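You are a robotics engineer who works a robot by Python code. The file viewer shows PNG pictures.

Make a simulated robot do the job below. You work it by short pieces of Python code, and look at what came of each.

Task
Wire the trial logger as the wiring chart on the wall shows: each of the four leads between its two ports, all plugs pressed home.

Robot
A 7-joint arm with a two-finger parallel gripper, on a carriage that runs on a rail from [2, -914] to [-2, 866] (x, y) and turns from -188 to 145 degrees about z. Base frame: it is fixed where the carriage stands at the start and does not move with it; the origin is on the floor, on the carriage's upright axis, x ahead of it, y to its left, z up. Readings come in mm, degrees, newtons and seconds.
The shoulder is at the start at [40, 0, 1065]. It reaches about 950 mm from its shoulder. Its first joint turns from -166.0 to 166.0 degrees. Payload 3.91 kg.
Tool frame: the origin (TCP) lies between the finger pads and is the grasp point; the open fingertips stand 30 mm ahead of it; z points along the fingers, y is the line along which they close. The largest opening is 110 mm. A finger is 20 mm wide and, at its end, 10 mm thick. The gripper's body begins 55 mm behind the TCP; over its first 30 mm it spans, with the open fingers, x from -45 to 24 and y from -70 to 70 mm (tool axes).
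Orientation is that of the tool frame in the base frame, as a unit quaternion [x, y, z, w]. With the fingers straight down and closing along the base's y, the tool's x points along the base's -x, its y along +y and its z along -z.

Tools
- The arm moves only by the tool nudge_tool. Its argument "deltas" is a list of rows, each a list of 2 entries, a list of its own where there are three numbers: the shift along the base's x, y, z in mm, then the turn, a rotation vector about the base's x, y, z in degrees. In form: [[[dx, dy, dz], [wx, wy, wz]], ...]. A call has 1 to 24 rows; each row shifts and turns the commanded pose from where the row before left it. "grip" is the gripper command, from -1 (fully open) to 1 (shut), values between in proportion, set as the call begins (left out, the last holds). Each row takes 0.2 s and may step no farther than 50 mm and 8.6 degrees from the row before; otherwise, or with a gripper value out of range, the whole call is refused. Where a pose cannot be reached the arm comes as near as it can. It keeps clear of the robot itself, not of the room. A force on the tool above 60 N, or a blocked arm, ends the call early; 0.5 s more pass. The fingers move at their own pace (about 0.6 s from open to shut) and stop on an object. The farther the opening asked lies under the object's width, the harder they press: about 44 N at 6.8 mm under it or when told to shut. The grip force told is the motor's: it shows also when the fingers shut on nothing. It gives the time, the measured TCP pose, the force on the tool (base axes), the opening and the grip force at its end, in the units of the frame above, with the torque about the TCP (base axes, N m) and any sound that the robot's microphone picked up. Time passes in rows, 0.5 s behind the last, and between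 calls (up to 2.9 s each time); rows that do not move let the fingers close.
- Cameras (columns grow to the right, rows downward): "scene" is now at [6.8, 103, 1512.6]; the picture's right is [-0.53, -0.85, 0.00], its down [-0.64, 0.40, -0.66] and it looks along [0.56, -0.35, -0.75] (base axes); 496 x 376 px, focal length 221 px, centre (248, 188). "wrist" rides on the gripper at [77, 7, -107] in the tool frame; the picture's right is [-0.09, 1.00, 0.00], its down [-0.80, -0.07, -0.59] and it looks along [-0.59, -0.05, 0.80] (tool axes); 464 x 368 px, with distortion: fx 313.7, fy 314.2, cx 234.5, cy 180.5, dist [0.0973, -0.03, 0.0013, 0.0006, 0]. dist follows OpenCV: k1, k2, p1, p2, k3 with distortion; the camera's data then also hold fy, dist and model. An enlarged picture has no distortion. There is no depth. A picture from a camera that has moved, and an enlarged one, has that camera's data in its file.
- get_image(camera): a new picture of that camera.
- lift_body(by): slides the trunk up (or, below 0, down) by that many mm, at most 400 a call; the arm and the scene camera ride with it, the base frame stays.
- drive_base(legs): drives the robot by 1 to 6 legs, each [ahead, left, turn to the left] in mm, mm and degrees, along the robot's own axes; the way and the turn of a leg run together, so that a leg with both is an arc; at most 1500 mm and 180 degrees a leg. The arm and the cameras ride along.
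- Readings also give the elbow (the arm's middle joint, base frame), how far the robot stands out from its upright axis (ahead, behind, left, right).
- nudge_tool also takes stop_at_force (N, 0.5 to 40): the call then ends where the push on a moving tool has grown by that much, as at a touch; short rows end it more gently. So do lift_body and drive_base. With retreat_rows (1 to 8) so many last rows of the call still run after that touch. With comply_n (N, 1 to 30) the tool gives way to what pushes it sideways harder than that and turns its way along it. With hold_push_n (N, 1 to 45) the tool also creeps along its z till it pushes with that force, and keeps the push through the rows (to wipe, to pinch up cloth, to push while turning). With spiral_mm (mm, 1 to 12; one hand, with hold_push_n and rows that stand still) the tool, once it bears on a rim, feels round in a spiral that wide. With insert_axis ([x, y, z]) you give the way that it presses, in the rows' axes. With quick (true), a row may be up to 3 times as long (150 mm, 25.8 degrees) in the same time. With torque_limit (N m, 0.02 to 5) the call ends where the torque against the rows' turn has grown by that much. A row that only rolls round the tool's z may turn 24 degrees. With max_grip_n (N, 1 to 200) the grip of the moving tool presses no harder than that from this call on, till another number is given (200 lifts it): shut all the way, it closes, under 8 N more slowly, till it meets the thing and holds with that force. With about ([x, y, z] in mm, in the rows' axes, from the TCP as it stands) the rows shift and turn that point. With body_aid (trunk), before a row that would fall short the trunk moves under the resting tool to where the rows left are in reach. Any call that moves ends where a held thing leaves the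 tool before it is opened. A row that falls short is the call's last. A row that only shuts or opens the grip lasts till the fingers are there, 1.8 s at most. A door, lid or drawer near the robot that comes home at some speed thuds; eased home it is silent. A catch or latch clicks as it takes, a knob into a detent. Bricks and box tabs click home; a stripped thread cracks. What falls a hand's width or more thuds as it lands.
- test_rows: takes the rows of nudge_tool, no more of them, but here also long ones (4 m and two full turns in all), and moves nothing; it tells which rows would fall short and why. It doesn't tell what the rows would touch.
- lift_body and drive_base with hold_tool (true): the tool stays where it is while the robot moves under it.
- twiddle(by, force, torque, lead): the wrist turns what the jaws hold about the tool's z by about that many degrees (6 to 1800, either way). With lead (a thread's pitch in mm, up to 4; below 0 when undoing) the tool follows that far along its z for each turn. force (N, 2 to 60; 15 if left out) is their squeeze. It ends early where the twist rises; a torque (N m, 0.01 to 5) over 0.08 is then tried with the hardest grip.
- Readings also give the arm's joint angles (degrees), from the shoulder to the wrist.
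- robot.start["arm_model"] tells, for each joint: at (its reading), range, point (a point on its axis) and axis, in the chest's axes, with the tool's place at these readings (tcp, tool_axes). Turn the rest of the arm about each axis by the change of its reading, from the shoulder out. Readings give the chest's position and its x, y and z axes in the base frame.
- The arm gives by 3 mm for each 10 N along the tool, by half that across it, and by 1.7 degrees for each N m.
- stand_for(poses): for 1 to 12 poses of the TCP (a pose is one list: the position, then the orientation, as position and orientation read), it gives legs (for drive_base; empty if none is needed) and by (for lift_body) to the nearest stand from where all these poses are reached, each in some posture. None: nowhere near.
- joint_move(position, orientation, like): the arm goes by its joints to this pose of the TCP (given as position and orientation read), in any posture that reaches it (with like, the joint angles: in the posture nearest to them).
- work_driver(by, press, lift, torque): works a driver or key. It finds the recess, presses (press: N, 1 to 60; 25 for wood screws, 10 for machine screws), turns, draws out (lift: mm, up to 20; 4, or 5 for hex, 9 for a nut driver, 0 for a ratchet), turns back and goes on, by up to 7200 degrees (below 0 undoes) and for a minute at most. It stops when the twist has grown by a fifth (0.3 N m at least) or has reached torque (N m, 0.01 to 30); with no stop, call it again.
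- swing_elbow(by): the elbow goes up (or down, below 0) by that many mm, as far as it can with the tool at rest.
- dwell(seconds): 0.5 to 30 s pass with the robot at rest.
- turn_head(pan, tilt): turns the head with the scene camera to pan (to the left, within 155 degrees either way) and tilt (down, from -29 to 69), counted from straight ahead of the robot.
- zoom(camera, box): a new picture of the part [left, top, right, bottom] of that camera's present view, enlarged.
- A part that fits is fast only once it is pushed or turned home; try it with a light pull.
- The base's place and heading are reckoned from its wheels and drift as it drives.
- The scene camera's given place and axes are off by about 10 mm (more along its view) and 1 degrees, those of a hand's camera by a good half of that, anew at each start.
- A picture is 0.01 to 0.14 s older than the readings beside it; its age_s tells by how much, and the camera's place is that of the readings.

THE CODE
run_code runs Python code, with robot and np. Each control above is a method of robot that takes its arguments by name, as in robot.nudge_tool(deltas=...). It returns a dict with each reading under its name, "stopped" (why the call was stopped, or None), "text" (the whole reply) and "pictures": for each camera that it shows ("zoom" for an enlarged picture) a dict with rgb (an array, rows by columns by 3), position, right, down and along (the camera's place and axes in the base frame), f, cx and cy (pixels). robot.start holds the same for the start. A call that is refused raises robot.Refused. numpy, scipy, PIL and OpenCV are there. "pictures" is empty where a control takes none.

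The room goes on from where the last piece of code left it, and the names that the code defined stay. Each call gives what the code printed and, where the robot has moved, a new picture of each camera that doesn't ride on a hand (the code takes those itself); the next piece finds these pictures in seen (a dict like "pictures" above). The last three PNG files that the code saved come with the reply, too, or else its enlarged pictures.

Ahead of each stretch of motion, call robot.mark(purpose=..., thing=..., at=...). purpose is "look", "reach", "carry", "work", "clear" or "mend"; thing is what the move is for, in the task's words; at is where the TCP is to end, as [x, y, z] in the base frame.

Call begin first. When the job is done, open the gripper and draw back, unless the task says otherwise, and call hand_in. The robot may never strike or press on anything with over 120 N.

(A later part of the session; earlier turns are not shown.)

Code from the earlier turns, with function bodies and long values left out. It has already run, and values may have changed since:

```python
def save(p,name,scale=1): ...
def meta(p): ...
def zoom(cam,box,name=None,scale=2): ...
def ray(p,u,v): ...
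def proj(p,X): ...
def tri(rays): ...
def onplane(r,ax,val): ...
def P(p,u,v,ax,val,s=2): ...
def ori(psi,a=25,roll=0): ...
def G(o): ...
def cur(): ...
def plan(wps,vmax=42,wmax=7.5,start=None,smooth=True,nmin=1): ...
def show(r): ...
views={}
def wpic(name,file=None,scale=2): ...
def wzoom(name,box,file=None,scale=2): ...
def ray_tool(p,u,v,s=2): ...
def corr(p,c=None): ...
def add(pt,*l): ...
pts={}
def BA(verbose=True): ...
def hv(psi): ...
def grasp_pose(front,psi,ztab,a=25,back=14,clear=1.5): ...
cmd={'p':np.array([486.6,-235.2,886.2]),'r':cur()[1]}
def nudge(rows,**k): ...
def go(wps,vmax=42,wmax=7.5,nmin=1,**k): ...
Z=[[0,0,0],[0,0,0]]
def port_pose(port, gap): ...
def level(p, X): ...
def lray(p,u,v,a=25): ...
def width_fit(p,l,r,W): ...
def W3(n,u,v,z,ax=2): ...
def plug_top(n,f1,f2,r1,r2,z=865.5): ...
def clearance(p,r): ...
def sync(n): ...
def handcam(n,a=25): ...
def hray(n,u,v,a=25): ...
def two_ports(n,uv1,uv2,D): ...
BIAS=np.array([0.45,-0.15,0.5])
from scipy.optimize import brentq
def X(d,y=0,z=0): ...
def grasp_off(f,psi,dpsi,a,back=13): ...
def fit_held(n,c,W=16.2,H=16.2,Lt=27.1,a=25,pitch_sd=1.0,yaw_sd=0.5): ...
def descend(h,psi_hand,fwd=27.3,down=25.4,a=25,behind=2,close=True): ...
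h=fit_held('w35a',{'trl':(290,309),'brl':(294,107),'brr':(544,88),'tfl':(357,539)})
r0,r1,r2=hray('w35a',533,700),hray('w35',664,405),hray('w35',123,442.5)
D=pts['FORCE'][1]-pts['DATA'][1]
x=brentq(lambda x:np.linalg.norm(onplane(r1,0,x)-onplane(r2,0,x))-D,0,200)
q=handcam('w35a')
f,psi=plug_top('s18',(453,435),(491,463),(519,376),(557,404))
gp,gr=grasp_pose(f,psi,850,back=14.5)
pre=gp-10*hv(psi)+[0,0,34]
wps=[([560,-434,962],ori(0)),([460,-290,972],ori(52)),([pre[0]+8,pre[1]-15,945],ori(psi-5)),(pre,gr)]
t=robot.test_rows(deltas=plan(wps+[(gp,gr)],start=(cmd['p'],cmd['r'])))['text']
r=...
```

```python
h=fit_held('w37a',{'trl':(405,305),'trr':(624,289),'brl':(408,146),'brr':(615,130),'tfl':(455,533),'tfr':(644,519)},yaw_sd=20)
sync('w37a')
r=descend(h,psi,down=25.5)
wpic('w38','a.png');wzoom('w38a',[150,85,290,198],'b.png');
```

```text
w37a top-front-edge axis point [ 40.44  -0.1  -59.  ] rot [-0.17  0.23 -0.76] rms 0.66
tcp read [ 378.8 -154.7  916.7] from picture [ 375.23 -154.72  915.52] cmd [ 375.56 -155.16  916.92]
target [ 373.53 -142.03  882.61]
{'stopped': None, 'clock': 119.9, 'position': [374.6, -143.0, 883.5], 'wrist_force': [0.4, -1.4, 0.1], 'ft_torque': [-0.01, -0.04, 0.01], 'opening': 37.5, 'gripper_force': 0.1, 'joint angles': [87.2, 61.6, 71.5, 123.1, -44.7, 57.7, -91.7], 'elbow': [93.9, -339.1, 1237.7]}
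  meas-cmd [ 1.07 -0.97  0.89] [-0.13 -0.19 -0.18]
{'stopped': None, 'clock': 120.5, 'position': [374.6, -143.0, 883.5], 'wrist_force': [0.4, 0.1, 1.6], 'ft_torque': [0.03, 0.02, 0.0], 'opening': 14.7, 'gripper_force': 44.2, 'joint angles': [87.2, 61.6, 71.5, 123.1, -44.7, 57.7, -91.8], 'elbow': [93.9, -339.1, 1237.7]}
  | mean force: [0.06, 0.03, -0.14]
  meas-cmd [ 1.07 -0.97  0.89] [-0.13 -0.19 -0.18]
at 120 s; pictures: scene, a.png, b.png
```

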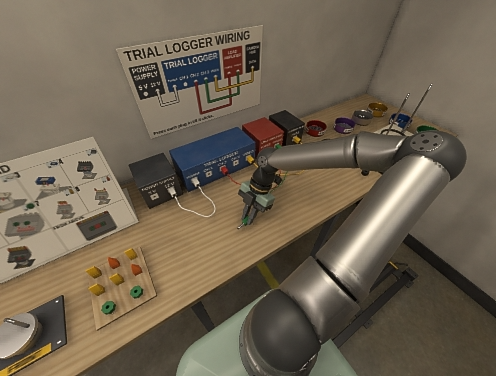

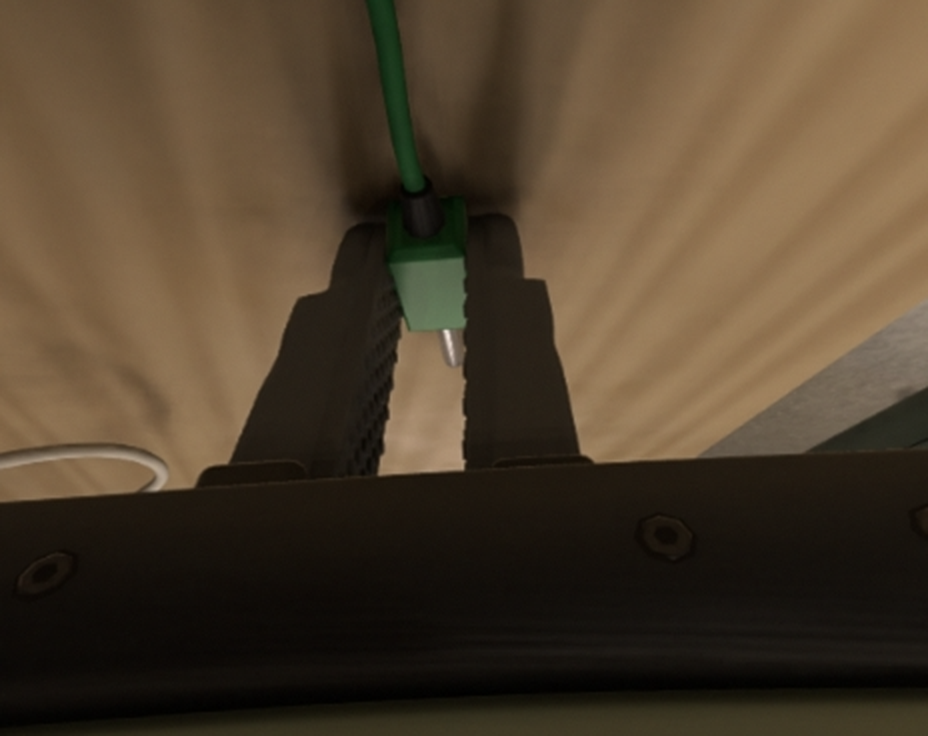

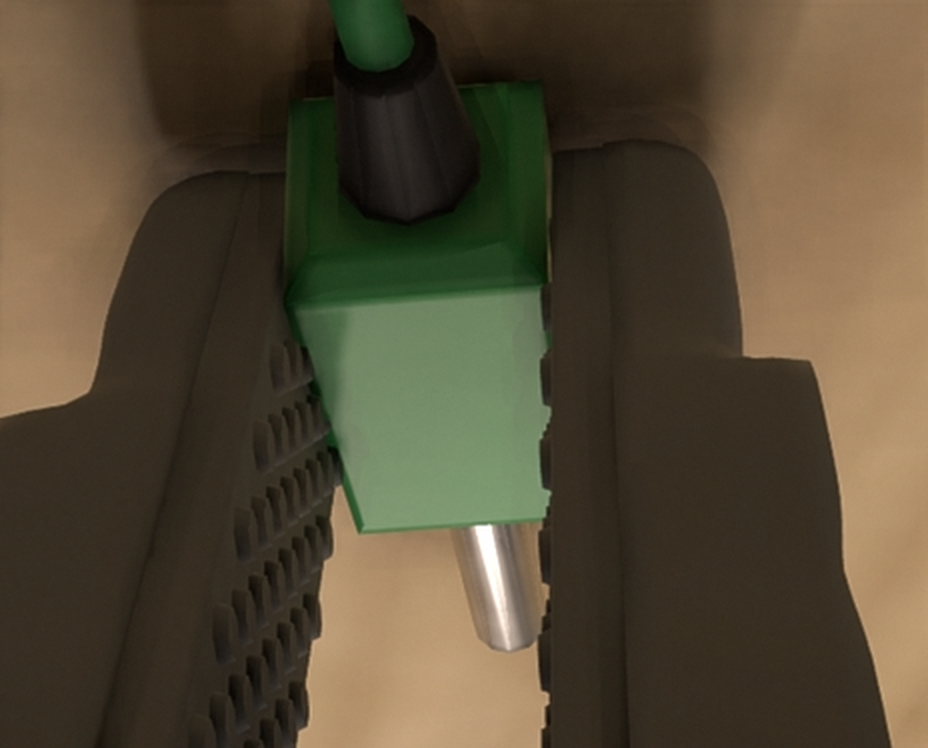

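```python
h=fit_held('w38a',{'trl':(285,305),'brl':(289,101),'brr':(542,81),'tfl':(359,533)})
hold={'fwd':h[0]+BIAS[0],'down':-(h[2]+BIAS[2])}
sync('w38a')
tp=port_pose('CH3',45)
wps=[(cmd['p']+[5,-10,45],ori(97)),([440,-200,962],ori(50)),([508,-227,945],ori(5)),(tp,ori(0))]
t=robot.test_rows(deltas=plan(wps+[(port_pose('CH3',-8),ori(0))],start=(cmd['p'],cmd['r'])))['text'];print(t)
if t.startswith('every'):
    robot.mark(purpose='carry',thing='green lead, left plug to CH 3',at=port_pose('CH3',0).tolist())
    r=go(wps,vmax=32)
    wpic('w39','a.png');wzoom('w39a',[150,85,290,198],'b.png');views['s19']=zoom('scene',[180,130,340,251],'c.png')
```

```text
w38a top-front-edge axis point [ 27.32  -0.23 -25.36] rot [-0.24 -0.03  0.2 ] rms 0.66
tcp read [ 374.6 -143.   883.5] from picture [ 371.67 -141.51  883.51] cmd [ 373.53 -142.03  882.61]
every row is in reach
{'stopped': None, 'clock': 124.1, 'position': [530.6, -227.9, 926.9], 'wrist_force': [0.3, 0.1, 0.5], 'ft_torque': [-0.01, -0.01, 0.01], 'opening': 14.7, 'gripper_force': 44.0, 'joint angles': [58.7, 34.6, 36.1, 114.4, -26.1, 15.5, -7.6], 'elbow': [180.7, -196.0, 1364.5]}
  meas-cmd [-0.94  0.97  0.12] [-0.22 -0.43 -0.05]
at 124 s; pictures: scene, a.png, b.png, c.png
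```

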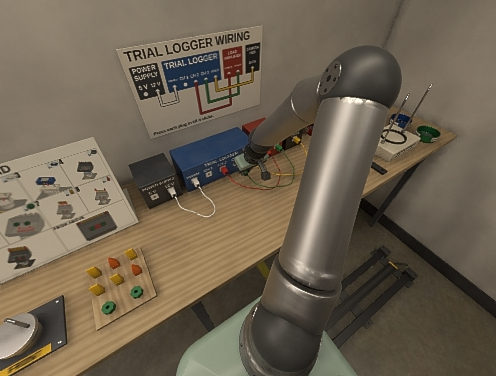

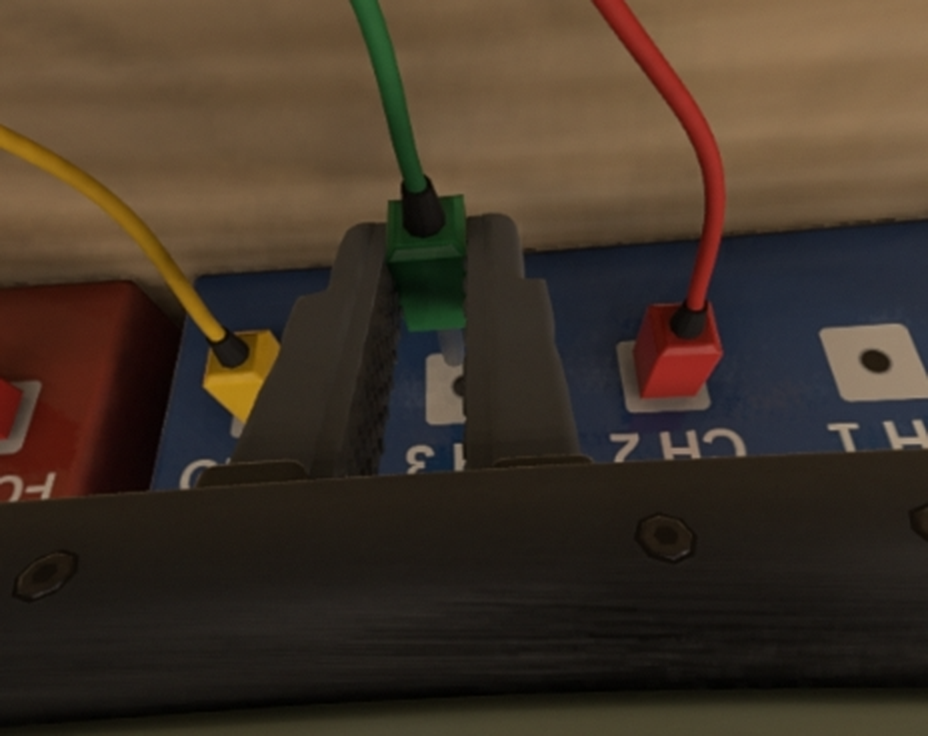

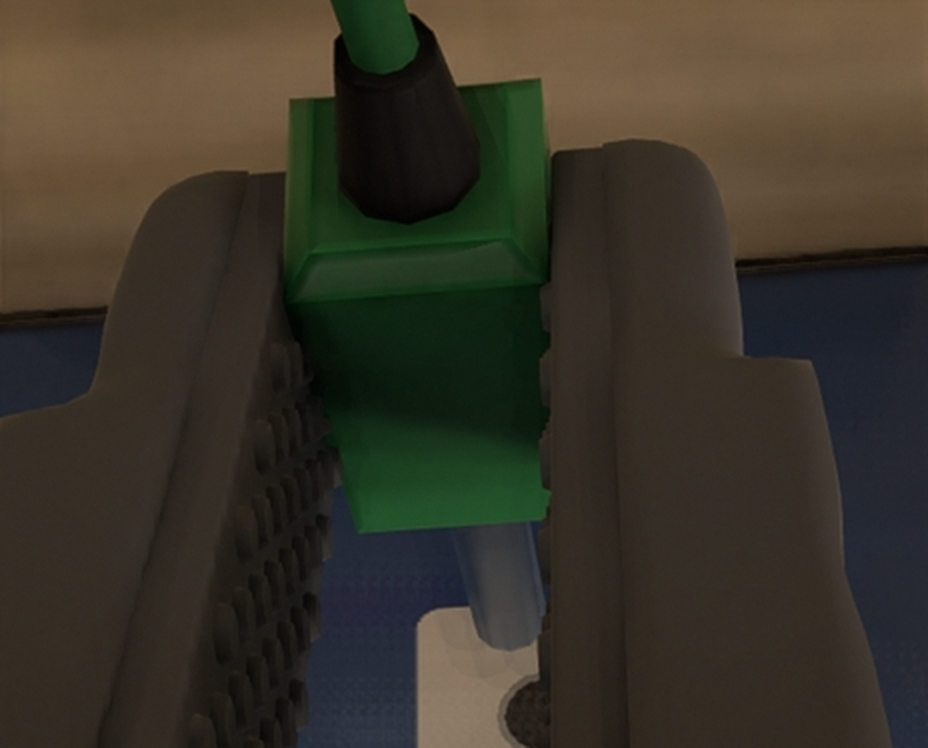

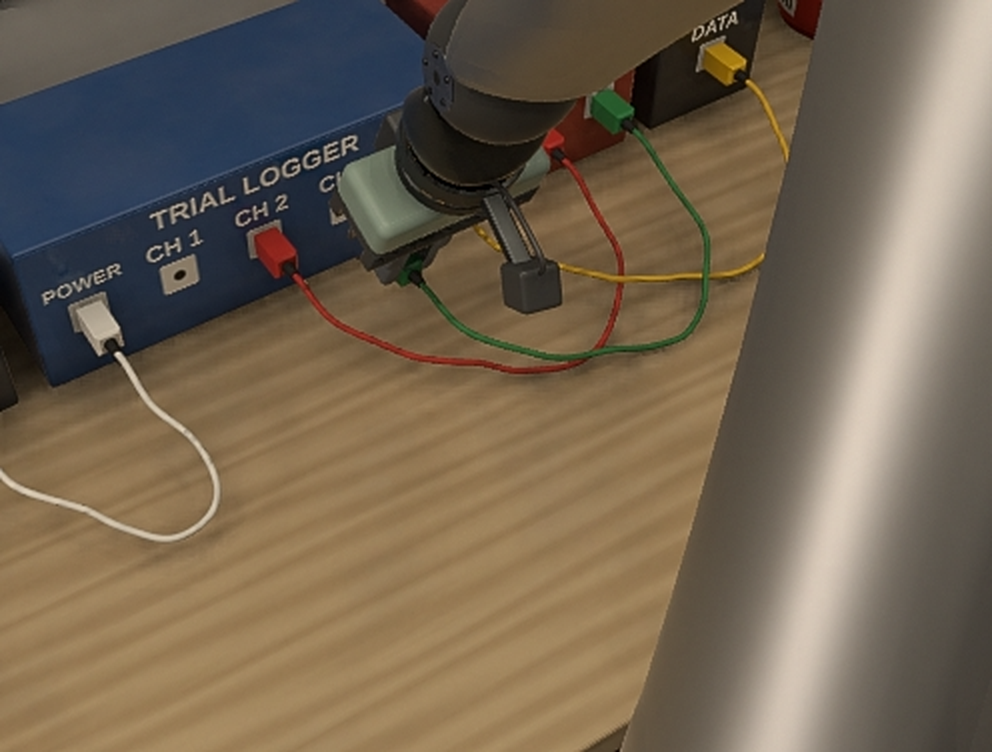

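```python
sync('w39a')
h=fit_held('w39a',{'trl':(285,304),'brl':(289,99),'brr':(541,78),'tfl':(358,533)})
r0,r1=hray('w39a',544,715),hray('w39',876,361)
x=brentq(lambda x:np.linalg.norm(onplane(r0,0,x)-onplane(r1,0,x))-120.3,0,200);print(onplane(r0,0,x),onplane(r1,0,x))
print(onplane(r0,0,605.7-cmd['p'][0]),'plug',h[:3]+BIAS)
q=handcam('w39a')
print(proj(q,h[:3]+BIAS+[30,0,2.2])*2)
print('pin centre line',onplane(hray('w39a',508,623),2,h[2]+BIAS[2]))
```

```text
tcp read [ 530.6 -227.9  926.9] from picture [ 529.08 -228.65  927.14] cmd [ 531.54 -228.87  926.78]
w39a top-front-edge axis point [ 26.94  -0.24 -25.18] rot [-0.47 -0.06  0.08] rms 0.46
[ 74.7    1.39 -24.71] [ 74.7  121.69 -24.75]
[ 75.86   1.31 -25.27] plug [ 27.39  -0.39 -24.68]
[506.73 651.96]
pin centre line [ 56.18  -0.16 -24.68]
at 124 s; pictures: none, as the robot has not moved
```

```python
robot.mark(purpose='work',thing='green lead, plug into CH 3',at=port_pose('CH3',0).tolist())
r=nudge([X(4.5,0.8,-0.15),X(4.5,0.75,-0.1),X(4.5)]+[X(2)]*3+[X(4)]*5+[X(2.9)]*3+[X(1.5)]*4,stop_at_force=20)
if 'snap' in r['text']:
    d=(-r['wrist_force'][0]+4)/2.5/2
    r=nudge([X(-d,0.1,0.1),X(-d,0.1,0.1),Z,Z])
wpic('w40','a.png');
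```

```text
{'stopped': None, 'clock': 127.8, 'position': [577.4, -228.2, 927.1], 'wrist_force': [-14.4, 0.2, 4.6], 'ft_torque': [0.03, 0.07, 0.04], 'opening': 14.7, 'gripper_force': 44.4, 'joint angles': [53.4, 39.3, 35.4, 105.1, -28.9, 20.9, -3.5], 'elbow': [213.9, -198.0, 1340.7]}
  | heard: snap
  meas-cmd [-6.64 -1.48  0.33] [0.34 0.83 0.07]
{'stopped': None, 'clock': 128.7, 'position': [577.2, -228.0, 926.8], 'wrist_force': [2.6, -1.5, -0.8], 'ft_torque': [-0.04, 0.01, -0.08], 'opening': 14.7, 'gripper_force': 43.7, 'joint angles': [53.4, 38.9, 35.1, 105.8, -28.9, 19.9, -3.3], 'elbow': [214.3, -197.3, 1343.9]}
  | mean force: [2.1, -2.19, -0.68]
  meas-cmd [ 0.52 -1.48 -0.17] [ 0.03  0.25 -0.11]
at 129 s; pictures: scene, a.png
```

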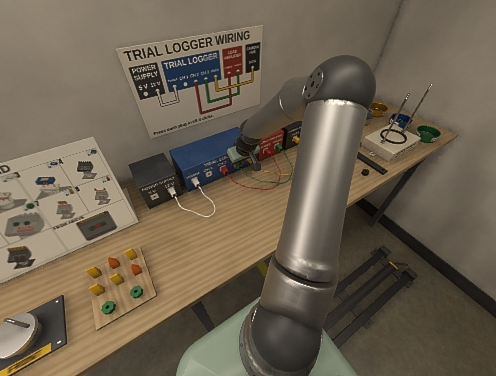

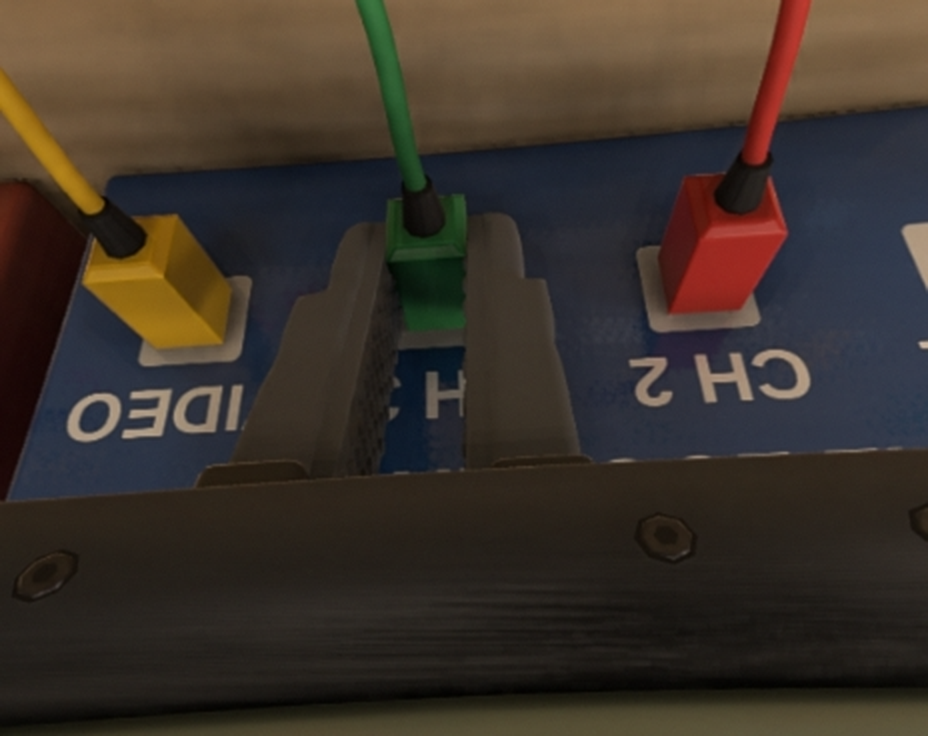

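```python
end=[400,-500,1060]
robot.mark(purpose='clear',thing='green lead, plug in CH 3',at=end)
r=nudge([Z],grip=G(38))
r=go([([552,-228,975],ori(0))],vmax=25)
r=go([([500,-300,1030],ori(0,20)),(end,ori(0,10))],grip=-1)
zoom('scene',[135,150,225,218],'a.png');zoom('scene',[200,135,282,197],'b.png');zoom('scene',[240,115,322,177],'c.png');
```

```text
{'stopped': None, 'clock': 129.3, 'position': [577.8, -226.3, 925.9], 'wrist_force': [-0.3, -0.4, 0.0], 'ft_torque': [-0.01, 0.01, -0.02], 'opening': 37.7, 'gripper_force': 0.1, 'joint angles': [53.3, 38.7, 35.1, 106.0, -28.9, 19.8, -3.2], 'elbow': [213.8, -193.2, 1342.2]}
  | mean force: [0.69, -0.93, -0.16]
  meas-cmd [ 1.12  0.22 -1.07] [ 0.03  0.25 -0.11]
{'stopped': None, 'clock': 130.6, 'position': [552.7, -228.3, 974.1], 'wrist_force': [0.3, 0.5, 0.2], 'ft_torque': [0.0, -0.02, -0.03], 'opening': 37.7, 'gripper_force': 0.1, 'joint angles': [60.8, 32.9, 41.9, 108.8, -24.4, 24.6, -7.5], 'elbow': [174.9, -188.6, 1370.2]}
  meas-cmd [ 0.7 -0.3 -0.9] [ 0.05  0.18 -0.22]
{'stopped': None, 'clock': 133.0, 'position': [401.0, -500.3, 1057.5], 'wrist_force': [0.2, 0.6, -0.2], 'ft_torque': [-0.02, 0.01, -0.02], 'opening': 109.5, 'gripper_force': 0.1, 'joint angles': [83.8, 42.0, 45.0, 76.4, -22.7, 65.9, -40.5], 'elbow': [95.9, -272.9, 1334.0]}
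  meas-cmd [ 1.  -0.3 -2.5] [0.33 0.13 0.14]
at 133 s; pictures: scene, a.png, b.png, c.png
```

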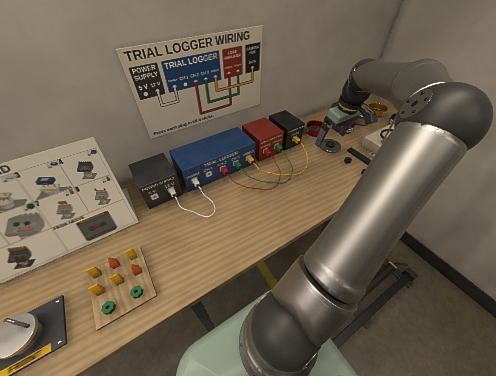

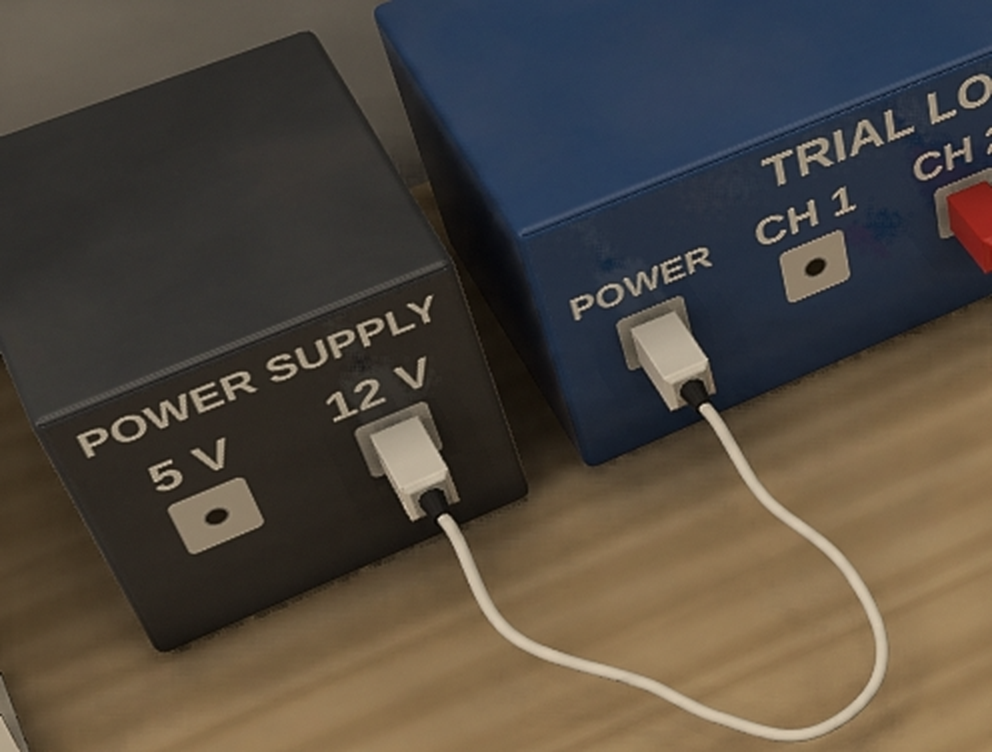

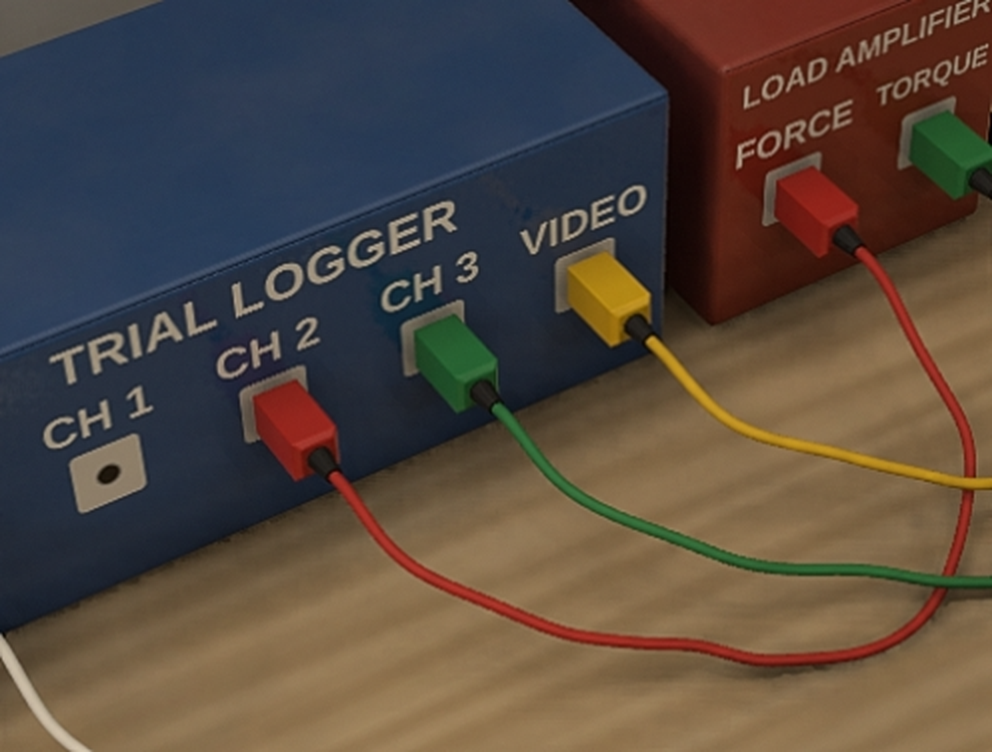

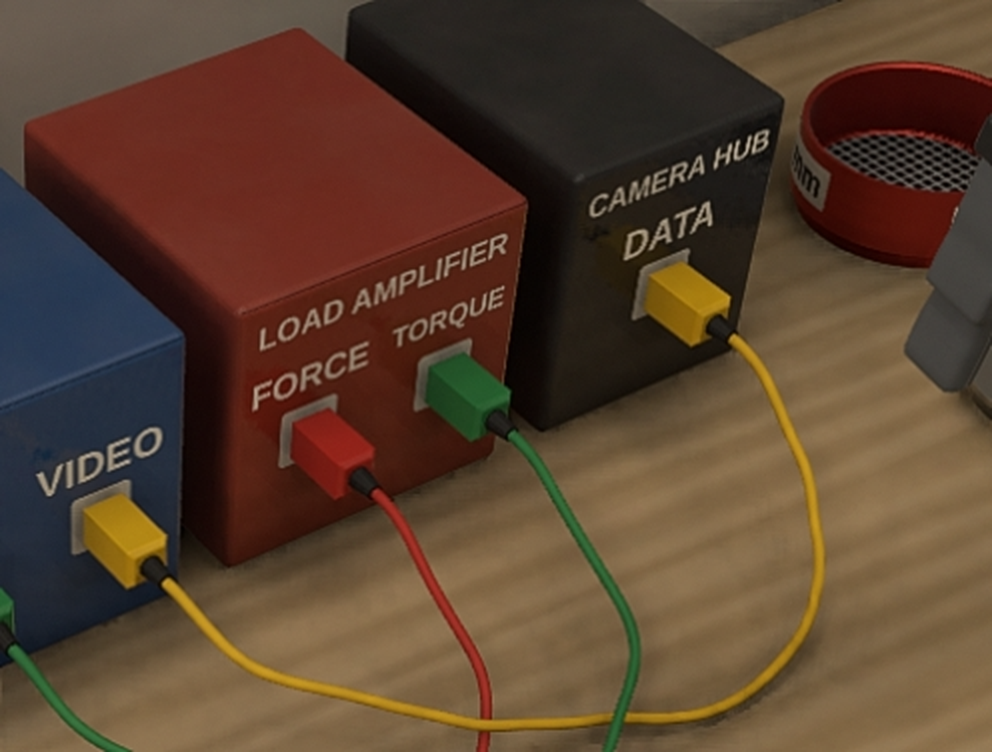

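Request:
hand_in()

```text
Handed in.
```

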